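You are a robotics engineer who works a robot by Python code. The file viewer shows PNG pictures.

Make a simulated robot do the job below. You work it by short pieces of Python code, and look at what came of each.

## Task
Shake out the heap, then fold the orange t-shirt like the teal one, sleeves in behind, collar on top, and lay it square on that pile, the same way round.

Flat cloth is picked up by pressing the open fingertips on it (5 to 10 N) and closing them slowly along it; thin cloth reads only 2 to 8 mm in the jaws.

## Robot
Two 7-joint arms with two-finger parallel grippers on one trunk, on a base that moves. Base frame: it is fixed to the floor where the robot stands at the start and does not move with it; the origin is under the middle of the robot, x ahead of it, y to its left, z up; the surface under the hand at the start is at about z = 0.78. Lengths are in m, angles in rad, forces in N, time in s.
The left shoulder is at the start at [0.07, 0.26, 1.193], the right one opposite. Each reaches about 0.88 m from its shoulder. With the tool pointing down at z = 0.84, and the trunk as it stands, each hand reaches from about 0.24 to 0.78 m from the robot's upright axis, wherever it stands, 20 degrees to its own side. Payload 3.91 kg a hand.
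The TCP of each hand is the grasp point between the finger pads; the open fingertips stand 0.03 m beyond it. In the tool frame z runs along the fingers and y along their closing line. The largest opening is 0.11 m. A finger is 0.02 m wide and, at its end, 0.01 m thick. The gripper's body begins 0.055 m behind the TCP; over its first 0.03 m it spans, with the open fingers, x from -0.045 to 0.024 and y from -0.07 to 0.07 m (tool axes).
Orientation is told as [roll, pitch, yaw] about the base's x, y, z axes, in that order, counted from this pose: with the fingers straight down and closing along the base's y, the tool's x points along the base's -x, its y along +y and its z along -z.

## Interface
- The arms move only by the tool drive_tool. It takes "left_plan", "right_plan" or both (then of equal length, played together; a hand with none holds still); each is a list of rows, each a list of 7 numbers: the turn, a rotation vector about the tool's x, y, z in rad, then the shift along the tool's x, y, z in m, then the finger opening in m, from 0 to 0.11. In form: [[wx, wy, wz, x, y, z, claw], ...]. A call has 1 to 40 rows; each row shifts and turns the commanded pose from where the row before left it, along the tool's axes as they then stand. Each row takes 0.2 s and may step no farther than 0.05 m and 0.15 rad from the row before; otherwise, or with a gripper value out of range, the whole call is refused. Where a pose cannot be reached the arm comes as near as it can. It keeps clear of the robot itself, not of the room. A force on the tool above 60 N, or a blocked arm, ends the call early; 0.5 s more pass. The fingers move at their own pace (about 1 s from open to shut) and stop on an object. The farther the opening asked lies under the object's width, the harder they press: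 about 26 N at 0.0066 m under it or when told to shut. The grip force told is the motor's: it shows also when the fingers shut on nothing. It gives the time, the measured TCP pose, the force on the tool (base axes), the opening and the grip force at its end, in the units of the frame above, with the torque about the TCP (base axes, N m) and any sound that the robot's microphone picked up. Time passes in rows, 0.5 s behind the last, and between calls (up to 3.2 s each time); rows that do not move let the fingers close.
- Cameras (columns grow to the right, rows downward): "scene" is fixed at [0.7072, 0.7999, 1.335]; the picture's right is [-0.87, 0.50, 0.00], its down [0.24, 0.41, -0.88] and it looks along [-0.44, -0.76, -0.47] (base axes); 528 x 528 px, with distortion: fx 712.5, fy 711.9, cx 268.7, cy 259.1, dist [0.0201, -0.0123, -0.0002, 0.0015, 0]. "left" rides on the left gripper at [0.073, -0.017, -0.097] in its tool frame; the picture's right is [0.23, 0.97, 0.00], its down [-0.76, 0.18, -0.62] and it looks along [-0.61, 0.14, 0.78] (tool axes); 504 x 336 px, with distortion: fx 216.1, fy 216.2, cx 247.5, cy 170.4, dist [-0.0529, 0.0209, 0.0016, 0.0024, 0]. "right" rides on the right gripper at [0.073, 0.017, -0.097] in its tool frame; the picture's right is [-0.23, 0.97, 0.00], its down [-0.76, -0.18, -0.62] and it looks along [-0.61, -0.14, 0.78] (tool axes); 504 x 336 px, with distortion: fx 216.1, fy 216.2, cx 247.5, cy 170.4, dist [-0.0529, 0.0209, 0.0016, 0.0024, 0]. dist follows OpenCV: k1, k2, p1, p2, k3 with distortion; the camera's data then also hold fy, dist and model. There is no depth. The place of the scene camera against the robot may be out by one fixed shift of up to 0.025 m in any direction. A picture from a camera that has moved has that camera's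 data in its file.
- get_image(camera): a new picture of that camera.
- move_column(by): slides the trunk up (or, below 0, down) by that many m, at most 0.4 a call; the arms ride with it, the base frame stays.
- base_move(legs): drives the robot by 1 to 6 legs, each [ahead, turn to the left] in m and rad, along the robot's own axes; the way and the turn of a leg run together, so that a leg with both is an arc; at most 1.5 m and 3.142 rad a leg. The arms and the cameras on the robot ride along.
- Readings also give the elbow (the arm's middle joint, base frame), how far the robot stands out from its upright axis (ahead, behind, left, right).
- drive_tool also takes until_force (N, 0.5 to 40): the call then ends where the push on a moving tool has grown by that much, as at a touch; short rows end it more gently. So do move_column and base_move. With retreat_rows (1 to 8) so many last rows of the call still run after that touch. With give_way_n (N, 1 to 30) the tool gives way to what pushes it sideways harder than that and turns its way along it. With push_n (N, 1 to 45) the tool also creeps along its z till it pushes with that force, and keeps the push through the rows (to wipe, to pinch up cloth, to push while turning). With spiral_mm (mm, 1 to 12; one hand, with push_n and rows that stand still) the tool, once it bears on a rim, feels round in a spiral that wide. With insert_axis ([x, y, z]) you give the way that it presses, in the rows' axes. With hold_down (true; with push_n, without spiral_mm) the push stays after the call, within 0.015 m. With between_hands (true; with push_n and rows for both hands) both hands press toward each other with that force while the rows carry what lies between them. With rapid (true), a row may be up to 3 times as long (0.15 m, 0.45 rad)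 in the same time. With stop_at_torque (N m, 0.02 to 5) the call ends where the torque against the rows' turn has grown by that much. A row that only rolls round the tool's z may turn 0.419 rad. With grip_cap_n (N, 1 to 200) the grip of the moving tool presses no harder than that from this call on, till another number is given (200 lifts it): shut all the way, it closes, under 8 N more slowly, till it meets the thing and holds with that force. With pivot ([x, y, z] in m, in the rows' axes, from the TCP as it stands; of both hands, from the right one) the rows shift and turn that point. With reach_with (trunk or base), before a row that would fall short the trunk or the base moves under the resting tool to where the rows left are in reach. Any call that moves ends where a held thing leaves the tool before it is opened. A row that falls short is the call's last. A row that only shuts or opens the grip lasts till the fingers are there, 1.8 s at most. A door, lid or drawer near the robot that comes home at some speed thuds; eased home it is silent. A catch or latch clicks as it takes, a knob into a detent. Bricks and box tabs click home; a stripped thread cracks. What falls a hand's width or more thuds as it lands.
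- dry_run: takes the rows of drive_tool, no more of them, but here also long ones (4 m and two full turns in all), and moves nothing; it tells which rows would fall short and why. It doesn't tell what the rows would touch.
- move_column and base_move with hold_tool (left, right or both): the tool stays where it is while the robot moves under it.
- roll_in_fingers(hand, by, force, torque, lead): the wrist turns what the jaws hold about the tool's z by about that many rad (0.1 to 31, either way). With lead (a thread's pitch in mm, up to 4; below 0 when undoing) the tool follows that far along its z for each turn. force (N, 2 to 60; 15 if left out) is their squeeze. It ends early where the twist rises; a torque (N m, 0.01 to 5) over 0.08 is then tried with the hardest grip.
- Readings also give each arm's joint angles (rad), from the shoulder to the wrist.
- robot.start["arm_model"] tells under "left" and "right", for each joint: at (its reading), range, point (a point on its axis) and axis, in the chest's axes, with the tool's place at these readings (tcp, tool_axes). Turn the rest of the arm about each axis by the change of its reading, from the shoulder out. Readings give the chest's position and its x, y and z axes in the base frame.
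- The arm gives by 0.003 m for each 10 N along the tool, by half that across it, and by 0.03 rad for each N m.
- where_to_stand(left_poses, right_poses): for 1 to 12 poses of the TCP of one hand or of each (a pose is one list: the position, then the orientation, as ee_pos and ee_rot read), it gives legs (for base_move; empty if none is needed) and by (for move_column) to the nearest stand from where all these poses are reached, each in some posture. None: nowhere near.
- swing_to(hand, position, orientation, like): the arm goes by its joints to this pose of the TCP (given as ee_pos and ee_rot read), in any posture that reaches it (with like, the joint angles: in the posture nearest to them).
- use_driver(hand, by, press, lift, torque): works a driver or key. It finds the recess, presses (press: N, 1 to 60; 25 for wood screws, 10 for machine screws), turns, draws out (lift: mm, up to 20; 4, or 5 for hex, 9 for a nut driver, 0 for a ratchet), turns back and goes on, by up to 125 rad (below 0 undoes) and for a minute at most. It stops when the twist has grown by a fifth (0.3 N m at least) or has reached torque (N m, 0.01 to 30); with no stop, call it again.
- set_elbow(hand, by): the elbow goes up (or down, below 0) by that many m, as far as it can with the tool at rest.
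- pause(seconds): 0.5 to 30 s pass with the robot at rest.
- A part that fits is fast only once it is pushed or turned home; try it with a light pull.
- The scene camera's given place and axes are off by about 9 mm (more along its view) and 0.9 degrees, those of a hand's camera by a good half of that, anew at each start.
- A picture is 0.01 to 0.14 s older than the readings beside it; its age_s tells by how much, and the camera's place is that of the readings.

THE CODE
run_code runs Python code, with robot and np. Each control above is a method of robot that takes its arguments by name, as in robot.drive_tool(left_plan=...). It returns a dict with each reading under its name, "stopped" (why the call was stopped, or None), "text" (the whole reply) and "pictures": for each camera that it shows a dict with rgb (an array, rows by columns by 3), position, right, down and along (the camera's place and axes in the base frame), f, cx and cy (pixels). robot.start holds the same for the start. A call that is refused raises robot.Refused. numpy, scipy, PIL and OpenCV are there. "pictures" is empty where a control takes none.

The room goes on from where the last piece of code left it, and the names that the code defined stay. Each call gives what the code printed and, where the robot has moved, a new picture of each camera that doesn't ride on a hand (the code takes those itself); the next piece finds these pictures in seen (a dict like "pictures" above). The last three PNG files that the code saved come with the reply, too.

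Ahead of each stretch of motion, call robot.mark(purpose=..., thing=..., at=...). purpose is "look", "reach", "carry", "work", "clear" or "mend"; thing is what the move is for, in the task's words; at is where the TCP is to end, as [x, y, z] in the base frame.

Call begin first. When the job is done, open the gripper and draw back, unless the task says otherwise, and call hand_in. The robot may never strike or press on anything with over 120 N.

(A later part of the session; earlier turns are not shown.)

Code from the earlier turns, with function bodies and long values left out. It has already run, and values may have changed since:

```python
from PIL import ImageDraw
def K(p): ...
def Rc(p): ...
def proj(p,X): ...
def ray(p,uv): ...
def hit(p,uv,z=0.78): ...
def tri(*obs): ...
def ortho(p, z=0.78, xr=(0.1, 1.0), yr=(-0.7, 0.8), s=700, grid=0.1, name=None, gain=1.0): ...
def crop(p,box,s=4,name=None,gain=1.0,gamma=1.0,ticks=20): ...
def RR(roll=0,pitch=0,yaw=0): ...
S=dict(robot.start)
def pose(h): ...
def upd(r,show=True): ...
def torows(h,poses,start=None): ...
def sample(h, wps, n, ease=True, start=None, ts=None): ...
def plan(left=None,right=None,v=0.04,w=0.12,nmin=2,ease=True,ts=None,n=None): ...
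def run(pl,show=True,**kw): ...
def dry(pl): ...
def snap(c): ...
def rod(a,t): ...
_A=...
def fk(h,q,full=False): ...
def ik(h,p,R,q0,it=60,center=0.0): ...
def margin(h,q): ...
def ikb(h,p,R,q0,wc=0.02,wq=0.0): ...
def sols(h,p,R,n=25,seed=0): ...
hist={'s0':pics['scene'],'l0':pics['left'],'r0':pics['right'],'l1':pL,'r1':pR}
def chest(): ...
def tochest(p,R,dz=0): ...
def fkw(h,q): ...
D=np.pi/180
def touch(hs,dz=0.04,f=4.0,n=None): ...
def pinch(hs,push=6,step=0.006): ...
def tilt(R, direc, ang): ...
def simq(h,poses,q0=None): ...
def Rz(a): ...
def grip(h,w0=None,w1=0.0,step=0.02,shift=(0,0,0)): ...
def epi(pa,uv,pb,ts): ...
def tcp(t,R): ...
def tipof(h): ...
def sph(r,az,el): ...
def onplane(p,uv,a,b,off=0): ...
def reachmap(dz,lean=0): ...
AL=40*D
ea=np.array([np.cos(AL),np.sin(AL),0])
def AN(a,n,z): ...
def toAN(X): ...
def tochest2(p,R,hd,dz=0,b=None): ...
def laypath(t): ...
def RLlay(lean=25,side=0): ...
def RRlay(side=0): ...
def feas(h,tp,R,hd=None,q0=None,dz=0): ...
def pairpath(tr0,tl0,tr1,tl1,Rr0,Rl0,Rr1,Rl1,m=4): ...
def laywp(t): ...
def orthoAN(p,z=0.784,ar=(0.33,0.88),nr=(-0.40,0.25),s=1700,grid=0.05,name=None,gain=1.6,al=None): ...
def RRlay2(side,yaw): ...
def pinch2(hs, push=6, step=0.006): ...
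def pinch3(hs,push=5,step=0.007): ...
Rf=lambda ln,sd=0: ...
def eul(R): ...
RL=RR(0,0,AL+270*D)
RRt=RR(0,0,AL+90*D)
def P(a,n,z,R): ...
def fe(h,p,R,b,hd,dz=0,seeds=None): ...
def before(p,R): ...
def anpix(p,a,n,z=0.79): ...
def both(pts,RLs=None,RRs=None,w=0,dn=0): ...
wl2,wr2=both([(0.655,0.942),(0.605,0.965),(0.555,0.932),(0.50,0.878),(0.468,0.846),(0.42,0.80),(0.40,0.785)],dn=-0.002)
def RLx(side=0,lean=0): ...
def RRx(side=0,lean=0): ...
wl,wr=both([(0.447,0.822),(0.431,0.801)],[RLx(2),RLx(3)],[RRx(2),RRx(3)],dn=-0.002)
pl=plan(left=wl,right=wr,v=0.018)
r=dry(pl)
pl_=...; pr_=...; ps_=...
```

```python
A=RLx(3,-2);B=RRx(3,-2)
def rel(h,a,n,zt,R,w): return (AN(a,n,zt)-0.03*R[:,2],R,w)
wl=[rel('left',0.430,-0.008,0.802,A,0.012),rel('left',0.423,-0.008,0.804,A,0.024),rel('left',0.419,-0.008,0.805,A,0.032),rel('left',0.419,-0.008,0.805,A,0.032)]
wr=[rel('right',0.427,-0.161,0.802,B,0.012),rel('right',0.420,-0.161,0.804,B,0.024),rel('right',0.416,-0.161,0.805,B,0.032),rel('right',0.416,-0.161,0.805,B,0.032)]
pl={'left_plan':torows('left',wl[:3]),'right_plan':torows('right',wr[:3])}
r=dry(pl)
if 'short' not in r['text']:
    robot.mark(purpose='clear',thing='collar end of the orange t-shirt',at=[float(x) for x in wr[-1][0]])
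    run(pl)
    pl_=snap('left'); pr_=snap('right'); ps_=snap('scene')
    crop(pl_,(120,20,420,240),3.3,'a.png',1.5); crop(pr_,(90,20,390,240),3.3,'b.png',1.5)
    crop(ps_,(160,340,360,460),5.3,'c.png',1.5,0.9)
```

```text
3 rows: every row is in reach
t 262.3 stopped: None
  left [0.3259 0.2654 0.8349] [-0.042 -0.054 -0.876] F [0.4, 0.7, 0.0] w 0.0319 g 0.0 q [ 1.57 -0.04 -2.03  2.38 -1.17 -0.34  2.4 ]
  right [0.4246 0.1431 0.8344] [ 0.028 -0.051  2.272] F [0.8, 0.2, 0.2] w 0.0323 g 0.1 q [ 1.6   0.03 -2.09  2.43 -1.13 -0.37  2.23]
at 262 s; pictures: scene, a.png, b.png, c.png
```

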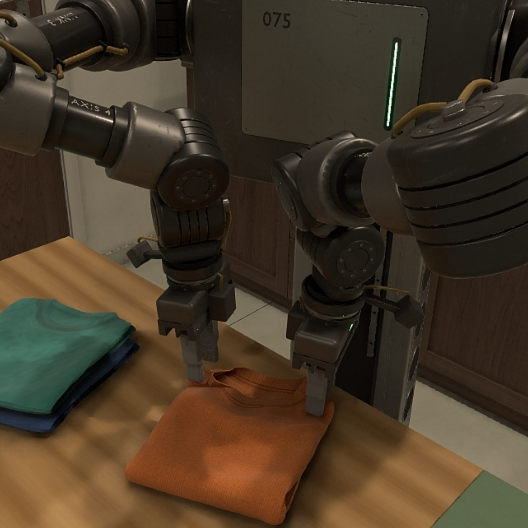

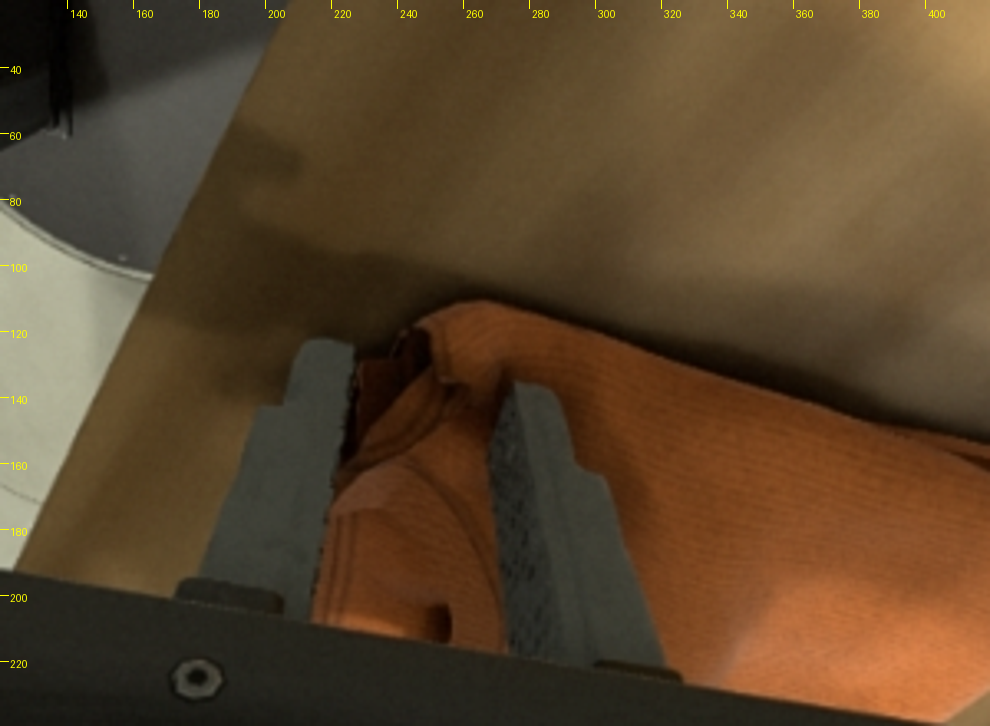

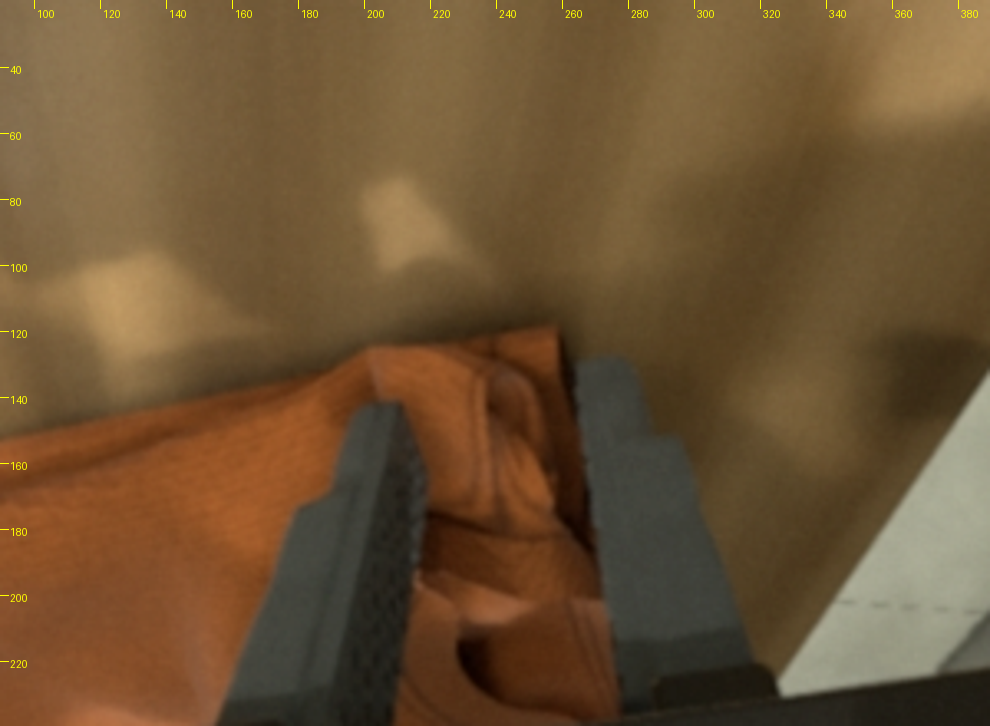

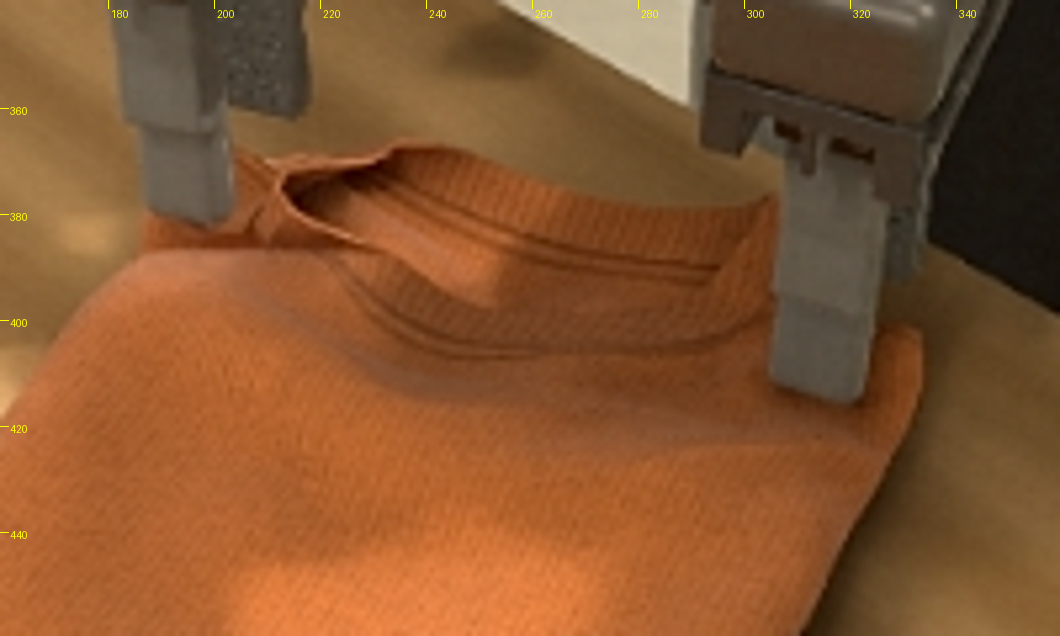

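```python
hist['c5l']=pl_; hist['c5r']=pr_; hist['c5s']=ps_
print({h:np.round(_A[h][5],2).tolist() for h in('left','right')})
print(S['robot x, y, heading'],S['chest position'])
bx,by_,bh=S['robot x, y, heading']
def arc(x,y,h,d,t):
    if abs(t)<1e-6: return x+d*np.cos(h),y+d*np.sin(h),h
    r=d/t; return x+r*(np.sin(h+t)-np.sin(h)),y-r*(np.cos(h+t)-np.cos(h)),h+t
def fq(h,p,R,b,hd,dz=0):
    q0=np.array([1.7,0.0,-2.0,2.1,-1.2,0.0,2.3])
    q,e=ikb(h,*tochest2(p,R,hd,dz,b),q0,wc=0.004)
    return (round(float(margin(h,q)),2) if e<1.5e-3 else -round(float(e),3)),q
def RY(yaw,lean=0,side=0): return tilt(tilt(RR(0,0,AL+yaw*D),AL,lean*D),AL+np.pi/2,side*D)
for yl in (270,250):
  for d in (0,-0.06,-0.12):
    for t in (-22,-28,-34,-40):
        x,y,h=arc(bx,by_,bh,d,t*D)
        o=[fq('left',AN(0.385,-0.305,0.86),RY(yl,0,-3),(x,y),h),fq('left',AN(0.56,-0.305,1.05),RY(yl,0,-3),(x,y),h),
           fq('right',AN(0.385,-0.45,0.86),RY(90,0,3),(x,y),h),fq('right',AN(0.56,-0.45,1.05),RY(90,0,3),(x,y),h)]
        print(yl,d,t,[k[0] for k in o],np.round(o[0][1],2))
```

```text
{'left': [[-1.15, 2.97], [-0.4, 2.57], [-2.57, 2.57], [0.03, 2.51], [-1.47, 1.47], [-2.01, 2.01], [-3.0, 3.0]], 'right': [[-1.15, 2.97], [-0.4, 2.57], [-2.57, 2.57], [0.03, 2.51], [-1.47, 1.47], [-2.01, 2.01], [-3.0, 3.0]]}
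[0.1471, 0.0583, 0.638] [0.1496, 0.0563, 1.1919]
270 0 -22 [0.01, 0.26, 0.25, 0.35] [ 1.58 -0.39 -1.82  1.69 -1.29 -0.07  2.52]
270 0 -28 [0.08, 0.39, 0.35, 0.36] [ 1.66 -0.32 -1.91  1.8  -1.17 -0.05  2.66]
270 0 -34 [0.16, 0.38, 0.38, 0.37] [ 1.67 -0.24 -1.93  1.9  -1.16 -0.08  2.77]
270 0 -40 [0.12, 0.38, 0.39, 0.3] [ 1.68 -0.16 -1.96  2.   -1.14 -0.11  2.88]
270 -0.06 -22 [0.06, 0.23, 0.35, 0.33] [ 1.65 -0.34 -1.91  1.58 -1.17  0.03  2.37]
270 -0.06 -28 [0.16, 0.37, 0.37, 0.33] [ 1.66 -0.24 -1.93  1.69 -1.15  0.    2.47]
270 -0.06 -34 [0.25, 0.37, 0.39, 0.27] [ 1.67 -0.15 -1.95  1.79 -1.14 -0.03  2.57]
270 -0.06 -40 [0.33, 0.36, 0.39, 0.1] [ 1.68 -0.06 -1.97  1.89 -1.12 -0.06  2.67]
270 -0.12 -22 [0.11, 0.15, 0.36, 0.19] [ 1.64 -0.29 -1.94  1.42 -1.15  0.09  2.18]
270 -0.12 -28 [0.21, 0.31, 0.38, 0.01] [ 1.66 -0.19 -1.95  1.53 -1.14  0.06  2.28]
270 -0.12 -34 [0.31, 0.34, 0.38, -0.015] [ 1.67 -0.09 -1.97  1.64 -1.12  0.03  2.38]
270 -0.12 -40 [0.35, 0.34, 0.37, -0.032] [ 1.68  0.01 -1.98  1.74 -1.12 -0.    2.47]
250 0 -22 [0.01, 0.26, 0.25, 0.35] [ 1.58 -0.39 -1.82  1.69 -1.28 -0.07  2.17]
250 0 -28 [0.07, 0.39, 0.35, 0.36] [ 1.67 -0.33 -1.92  1.8  -1.15 -0.04  2.32]
250 0 -34 [0.16, 0.4, 0.38, 0.37] [ 1.68 -0.24 -1.94  1.9  -1.14 -0.07  2.42]
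250 0 -40 [0.24, 0.39, 0.39, 0.3] [ 1.7  -0.16 -1.97  2.   -1.12 -0.11  2.53]
250 -0.06 -22 [0.06, 0.23, 0.35, 0.33] [ 1.66 -0.34 -1.92  1.59 -1.15  0.04  2.02]
250 -0.06 -28 [0.15, 0.37, 0.37, 0.33] [ 1.67 -0.25 -1.94  1.69 -1.13  0.01  2.13]
250 -0.06 -34 [0.25, 0.38, 0.39, 0.27] [ 1.69 -0.15 -1.97  1.79 -1.12 -0.02  2.23]
250 -0.06 -40 [0.34, 0.37, 0.39, 0.1] [ 1.7  -0.06 -1.99  1.89 -1.1  -0.06  2.33]
250 -0.12 -22 [0.11, 0.15, 0.36, 0.19] [ 1.65 -0.3  -1.95  1.43 -1.14  0.1   1.84]
250 -0.12 -28 [0.21, 0.31, 0.38, 0.01] [ 1.67 -0.19 -1.97  1.54 -1.12  0.07  1.94]
250 -0.12 -34 [0.31, 0.36, 0.38, -0.015] [ 1.68 -0.09 -1.98  1.64 -1.11  0.04  2.04]
250 -0.12 -40 [0.37, 0.35, 0.37, -0.032] [ 1.69  0.01 -2.    1.75 -1.1   0.01  2.13]
at 262 s; pictures: none, as the robot has not moved
```

```python
def foot2(I,h,tip,R,w,ar,nr,s,da=0):
    d=ImageDraw.Draw(I)
    for sg in(1,-1):
        c=[toAN(tip+R[:,0]*x+R[:,1]*sg*y) for x,y in((-.01,w/2),(.01,w/2),(.01,w/2+.01),(-.01,w/2+.01),(-.01,w/2))]
        d.line([((nr[1]-q[1])*s,(ar[1]-q[0]-da)*s) for q in c],fill=(0,255,255),width=1)
    return I
ar=(0.36,0.50);nr=(-0.10,0.04)
A=RLx(4,-8);B=RRx(4,-8)
foot2(orthoAN(pl_,ar=ar,nr=nr,s=6000,z=0.792,grid=0.01,gain=2.0),'left',AN(0.418,-0.012,0.79),A,0.05,ar,nr,6000,0.002).save('a.png')
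nr=(-0.21,-0.07)
foot2(orthoAN(pr_,ar=ar,nr=nr,s=6000,z=0.792,grid=0.01,gain=2.0),'right',AN(0.414,-0.157,0.79),B,0.05,ar,nr,6000,0.005).save('b.png')
wl=[rel('left',0.417,-0.011,0.812,RLx(4,-6),0.05),rel('left',0.418,-0.012,0.786,A,0.05)]
wr=[rel('right',0.413,-0.158,0.812,RRx(4,-6),0.05),rel('right',0.414,-0.157,0.786,B,0.05)]
r=dry(plan(left=wl,right=wr,n=5))
```

```text
5 rows: every row is in reach
at 262 s; pictures: scene, a.png, b.png
```

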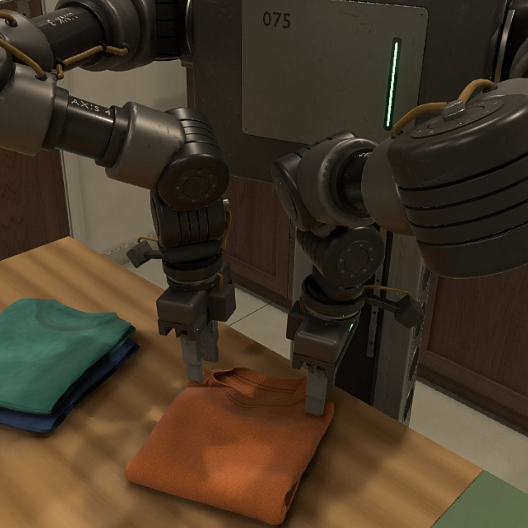

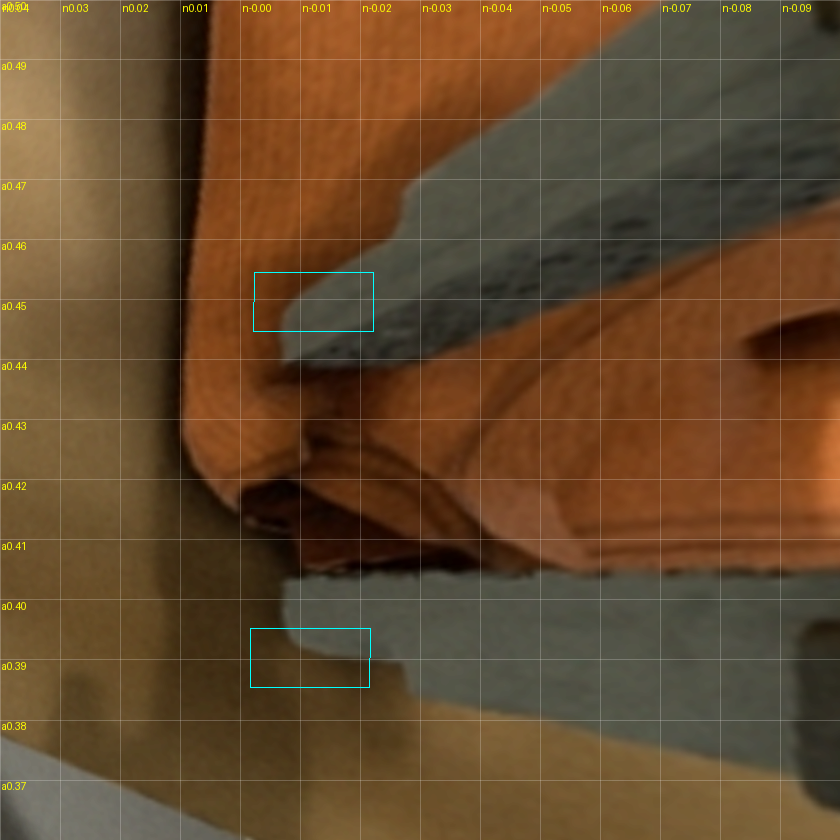

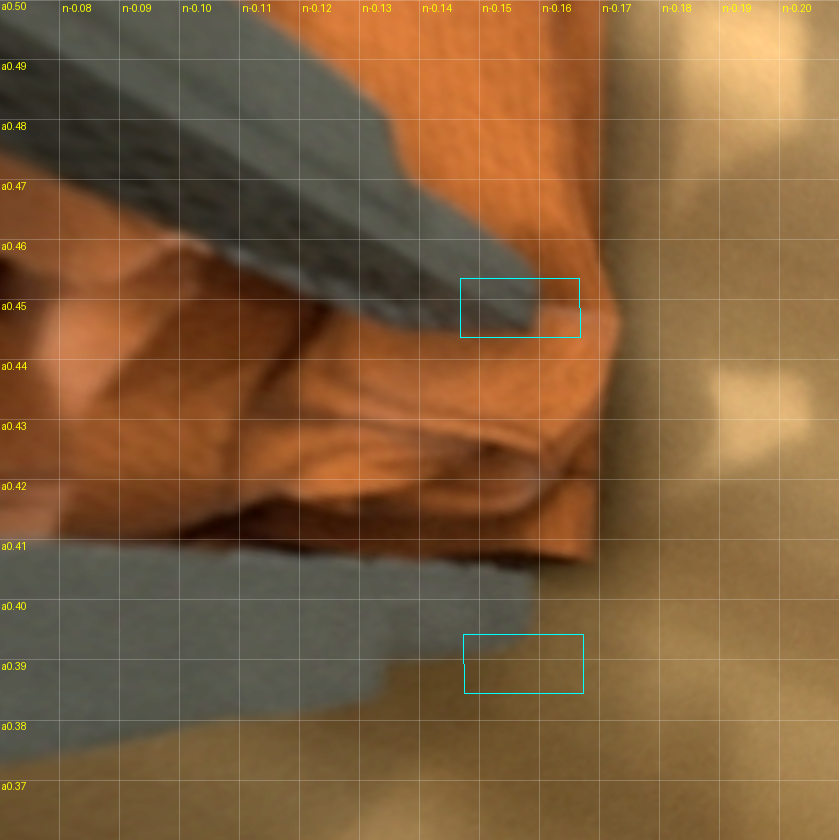

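```python
wl=[rel('left',0.418,-0.011,0.811,RLx(4,-6),0.05),rel('left',0.420,-0.012,0.802,A,0.05)]
wr=[rel('right',0.415,-0.158,0.811,RRx(4,-6),0.05),rel('right',0.417,-0.156,0.802,B,0.05)]
robot.mark(purpose='reach',thing='collar-end corners of the folded orange t-shirt',at=[float(x) for x in AN(0.421,-0.158,0.816)])
run(plan(left=wl,right=wr,n=4),show=False)
r=touch(['left','right'],0.025)
r=run({h+'_plan':[[0,0,0,0,0,0,0.05]]*3 for h in('left','right')},push_n=7)
for h in('left','right'):
    p,R=pose(h); print(h,[np.round(toAN(p+0.03*R[:,2]+sg*0.03*R[:,1]),4) for sg in(1,-1)],S[h+'_wrist_torque'])
pl_=snap('left'); pr_=snap('right'); ps_=snap('scene')
crop(pl_,(120,20,420,240),3.3,'a.png',1.7); crop(pr_,(90,20,390,240),3.3,'b.png',1.7)
crop(ps_,(160,340,360,460),5.3,'c.png',1.5,0.9)
```

```text
t 265.2 stopped: stopped in row 4 (left hand): the force on the tool changed by as much as was asked; the commanded pose now lies on the row's line, as far along as the tool got
  left [0.3312 0.2645 0.8219] [-0.133 -0.07  -0.873] F [0.6, 1.0, 2.6] w 0.0496 g 0.0 q [ 1.52  0.04 -2.01  2.3  -1.12 -0.27  2.22]
  right [0.4242 0.1501 0.8222] [ 0.138 -0.075  2.265] F [-0.1, -0.2, 3.7] w 0.0503 g 0.1 q [ 1.55  0.12 -2.06  2.33 -1.07 -0.26  2.04]
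t 265.9 stopped: None
  left [0.3312 0.2642 0.8213] [-0.131 -0.07  -0.873] F [0.6, 1.6, 4.9] w 0.0496 g 0.0 q [ 1.52  0.04 -2.01  2.3  -1.12 -0.27  2.23]
  right [0.4241 0.1497 0.8217] [ 0.136 -0.075  2.266] F [0.1, 0.7, 5.2] w 0.0504 g 0.0 q [ 1.55  0.12 -2.06  2.33 -1.07 -0.26  2.04]
left [array([ 0.4494, -0.0129,  0.7877]), array([ 0.3899, -0.0123,  0.7955])] [0.01, -0.06, 0.02]
right [array([ 0.3873, -0.1559,  0.7961]), array([ 0.4468, -0.1555,  0.788 ])] [0.14, -0.1, 0.0]
at 266 s; pictures: scene, a.png, b.png, c.png
```

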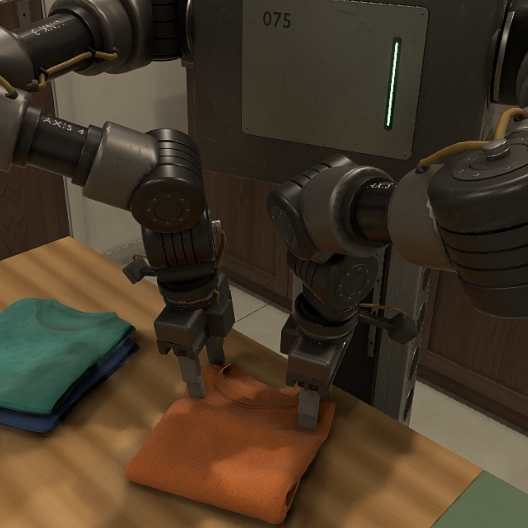

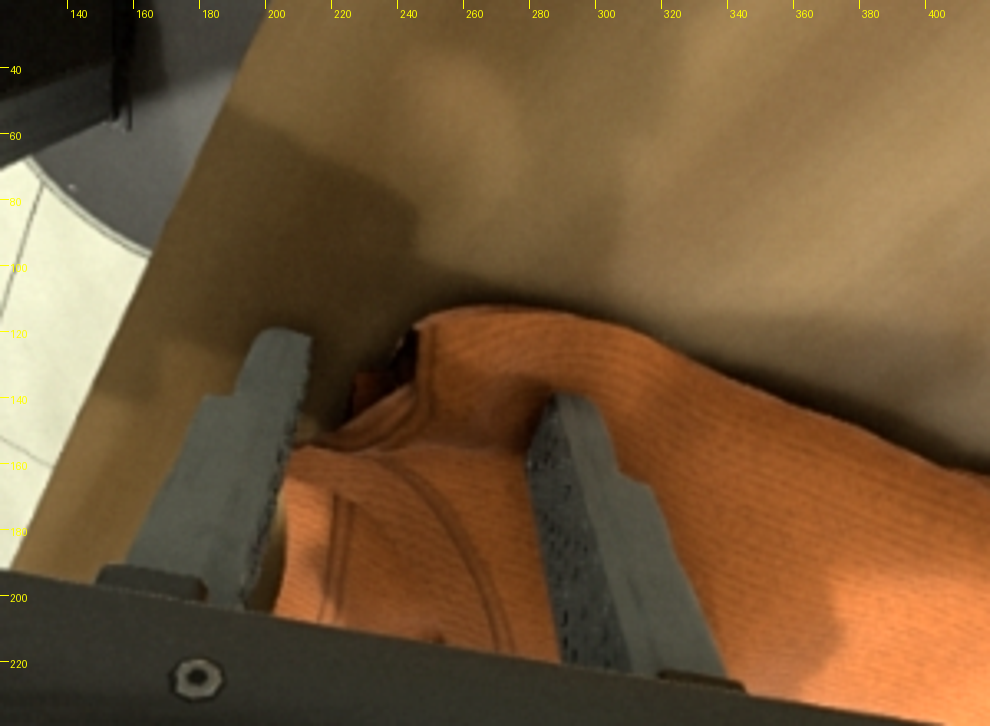

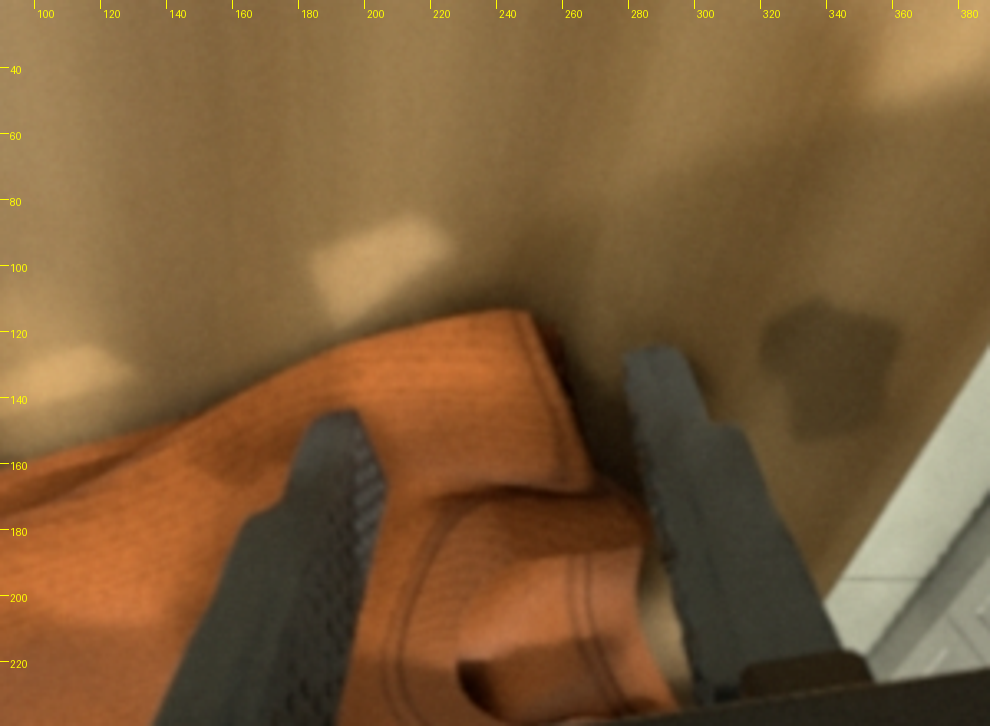

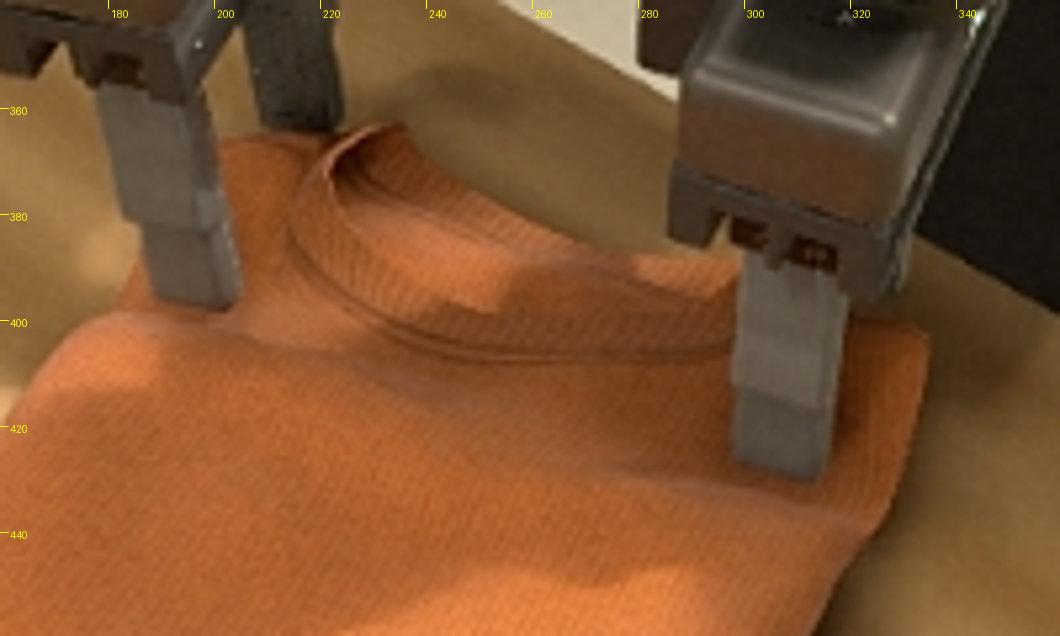

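```python
def farfinger(h):
    p,R=pose(h); sg=np.sign(R[:,1]@ea); return p+0.03*R[:,2]+sg*0.03*R[:,1],sg
for side in (4,6,8):
    W={}
    for h,Fx in(('left',RLx),('right',RRx)):
        F,sg=farfinger(h); W[h]=[]
        for t in (1/3,2/3,1):
            R=Fx(4+(side-4)*t,-8+13.5*t); W[h].append((F+[0,0,0.0012]-0.03*R[:,2]-sg*0.03*R[:,1],R,0.05))
    pl={h+'_plan':torows(h,W[h]) for h in W}
    print(side); r=dry(pl)
    if 'short' not in r['text']: break
```

```text
4
3 rows: every row is in reach
at 266 s; pictures: scene
```

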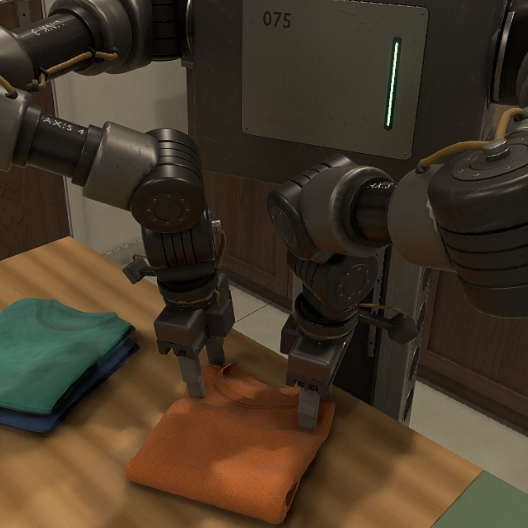

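```python
robot.mark(purpose='reach',thing='collar-end corners of the folded orange t-shirt',at=[float(x) for x in W['right'][-1][0]])
run(pl,show=False)
r=run({h+'_plan':[[0,0,0,0,0,0,0.05]]*3 for h in('left','right')},push_n=8)
for h in('left','right'):
    p,R=pose(h); print(h,[np.round(toAN(p+0.03*R[:,2]+sg*0.03*R[:,1]),4) for sg in(1,-1)],S[h+'_wrist_torque'])
pl_=snap('left'); pr_=snap('right'); ps_=snap('scene')
crop(pl_,(120,20,420,240),3.3,'a.png',1.9); crop(pr_,(90,20,390,240),3.3,'b.png',1.7)
crop(ps_,(160,340,360,460),5.3,'c.png',1.5,0.9)
```

```text
t 267.9 stopped: None
  left [0.3259 0.2592 0.8142] [ 0.096 -0.068 -0.871] F [0.4, 0.9, 6.1] w 0.0497 g 0.3 q [ 1.52 -0.17 -2.12  2.39 -1.27 -0.53  2.59]
  right [0.4178 0.1459 0.8143] [-0.094 -0.068  2.269] F [0.7, -0.2, 6.8] w 0.0505 g 0.4 q [ 1.54 -0.08 -2.16  2.44 -1.21 -0.57  2.4 ]
left [array([ 0.449 , -0.0127,  0.7873]), array([ 0.3893, -0.0132,  0.7815])] [-0.01, -0.06, 0.0]
right [array([ 0.3868, -0.1546,  0.7817]), array([ 0.4465, -0.155 ,  0.7873])] [0.07, -0.1, -0.03]
at 268 s; pictures: scene, a.png, b.png, c.png
```

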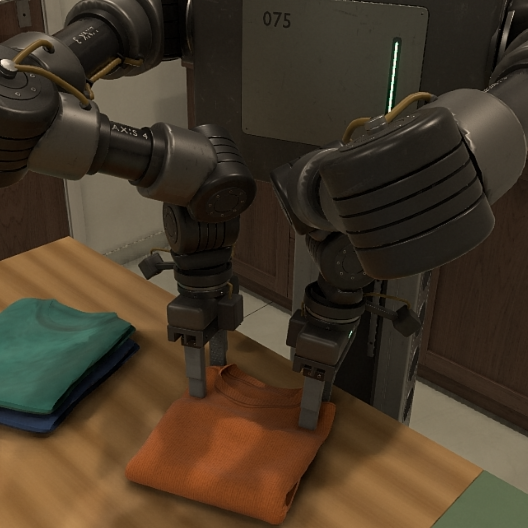

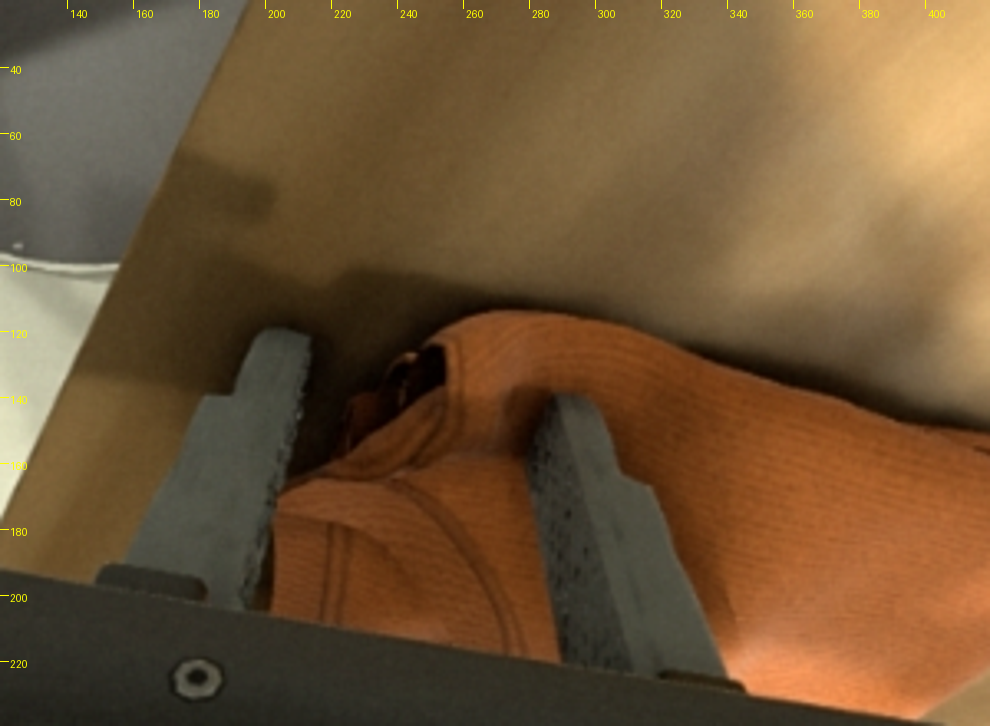

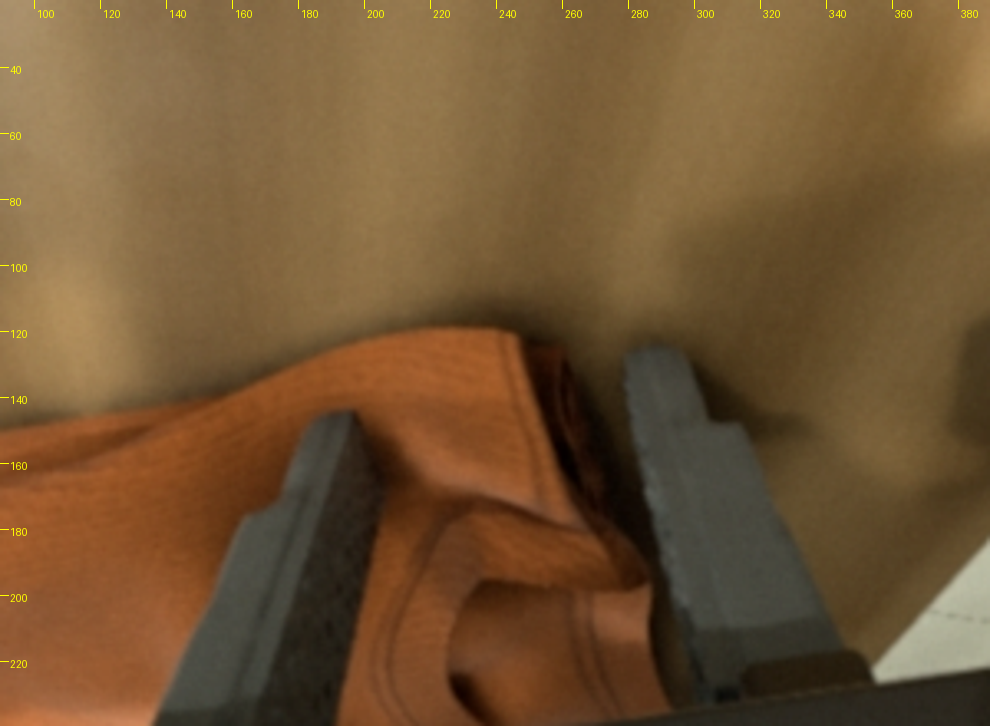

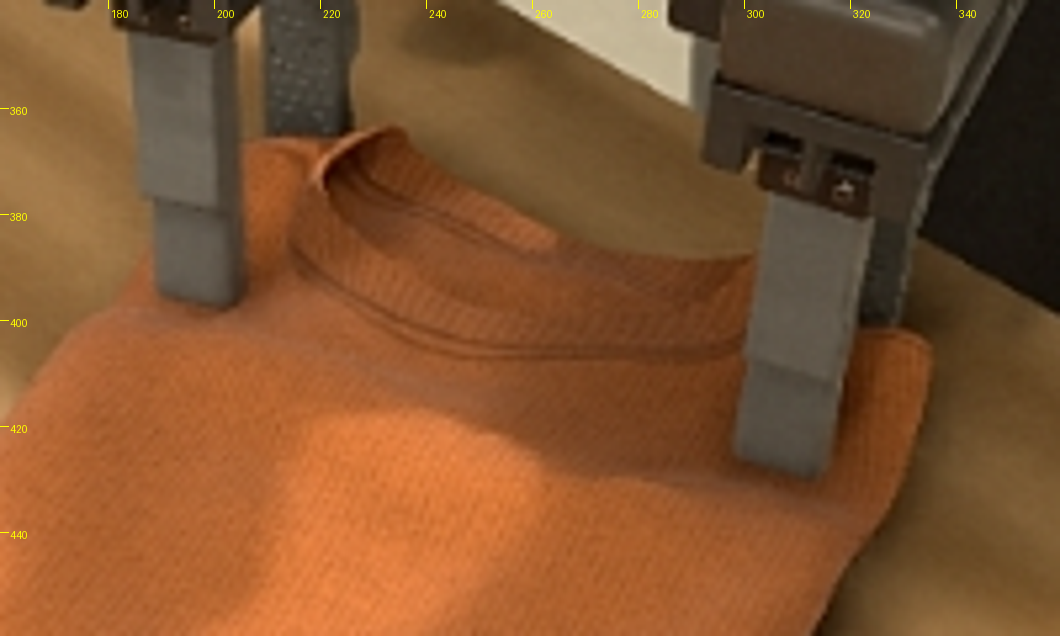

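```python
r=pinch3(['left','right'],push=7)
for h in('left','right'):
    p,R=pose(h); print(h,np.round(toAN(p+0.03*R[:,2]),4))
pl_=snap('left'); pr_=snap('right'); ps_=snap('scene')
crop(pl_,(120,20,420,240),3.3,'a.png',1.9); crop(pr_,(90,20,390,240),3.3,'b.png',1.7)
crop(ps_,(100,320,360,528),4,'c.png',1.4)
```

```text
t 271.7 stopped: None
  left [0.3261 0.2592 0.817 ] [ 0.094 -0.073 -0.867] F [2.8, 1.6, 9.7] w 0.0059 g 23.9 q [ 1.53 -0.17 -2.11  2.4  -1.27 -0.52  2.6 ]
  right [0.4181 0.1459 0.8155] [-0.091 -0.072  2.269] F [0.2, -0.3, 9.5] w 0.0066 g 22.6 q [ 1.54 -0.07 -2.16  2.44 -1.21 -0.57  2.39]
left [ 0.4192 -0.0132  0.7872]
right [ 0.4168 -0.1548  0.7857]
at 272 s; pictures: scene, a.png, b.png, c.png
```

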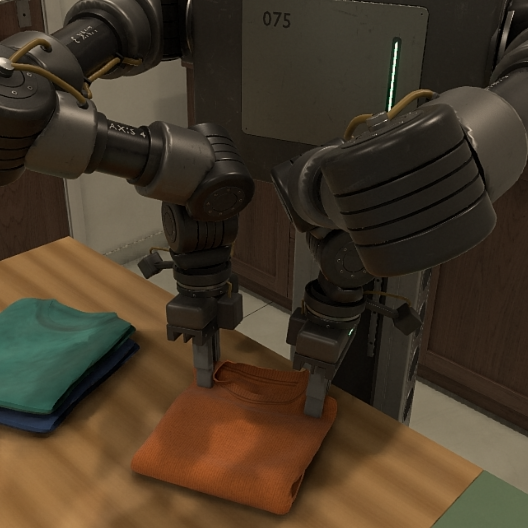

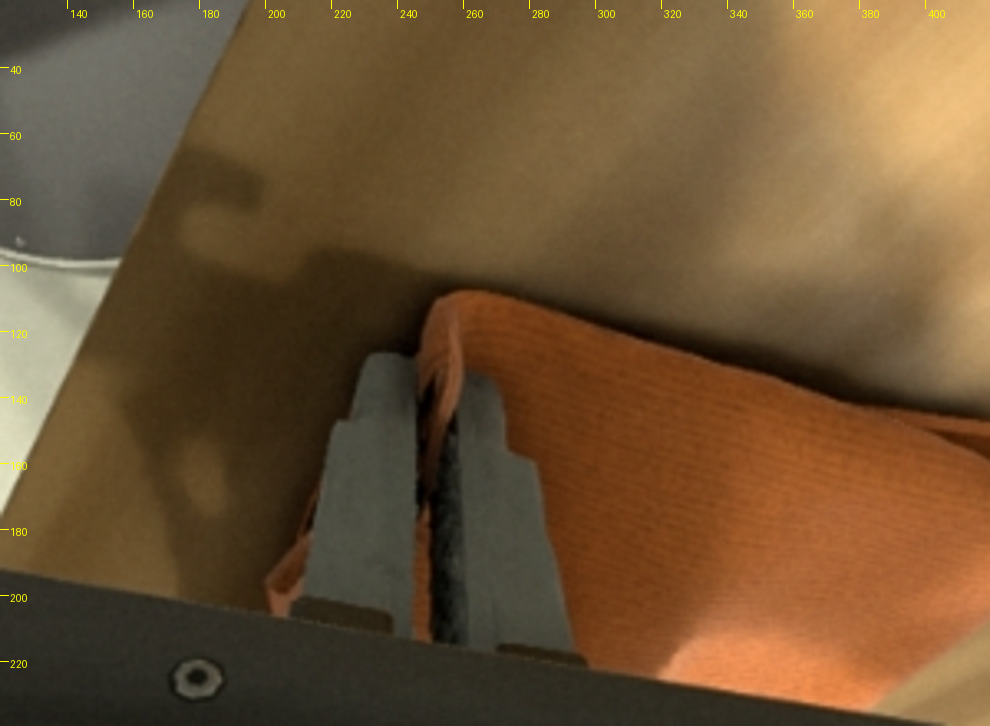

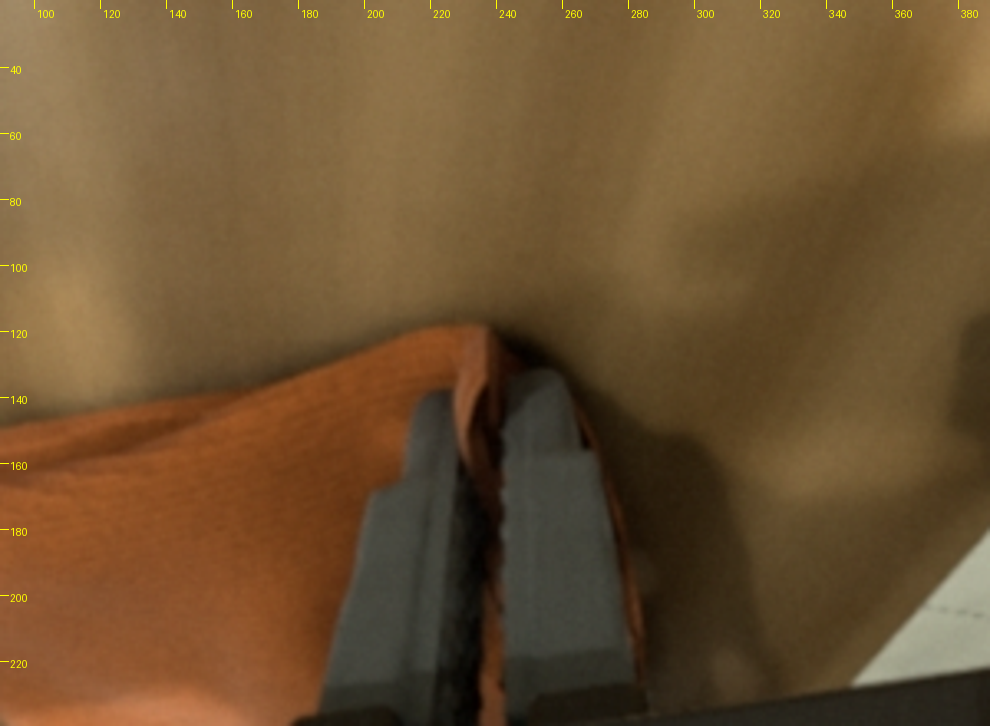

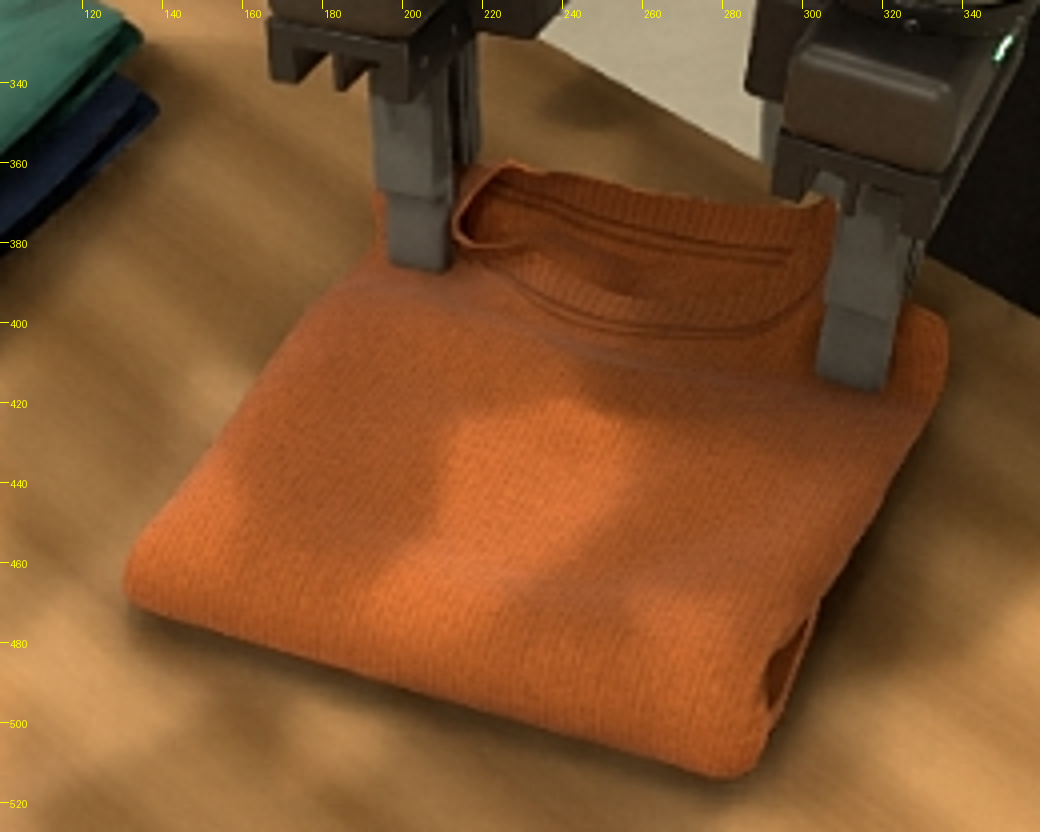

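```python
NL,NR=-0.0125,-0.1555
wl,wr=both([(0.425,0.815),(0.45,0.865)],[RLx(4,5),RLx(4,6)],[RRx(4,5),RRx(4,6)])
pl=plan(left=wl,right=wr,v=0.022)
r=dry(pl)
if 'short' not in r['text']:
    robot.mark(purpose='carry',thing='folded orange t-shirt',at=[float(x) for x in wr[-1][0]])
    run(pl)
    pl_=snap('left'); pr_=snap('right'); ps_=snap('scene')
    crop(pl_,(120,20,420,240),3.3,'a.png',1.9); crop(pr_,(90,20,390,240),3.3,'b.png',1.7)
    crop(ps_,(100,300,360,528),4,'c.png',1.4)
```

```text
5 rows: every row is in reach
t 273.2 stopped: None
  left [0.3509 0.2805 0.8927] [ 0.098 -0.068 -0.876] F [0.7, 0.6, 0.0] w 0.0055 g 23.1 q [ 1.79 -0.09 -1.99  2.47 -1.16 -0.3   2.54]
  right [0.4421 0.1661 0.8926] [-0.103 -0.063  2.276] F [0.1, 0.5, -0.2] w 0.0062 g 20.7 q [ 1.86 -0.04 -2.1   2.51 -1.03 -0.35  2.35]
at 273 s; pictures: scene, a.png, b.png, c.png
```

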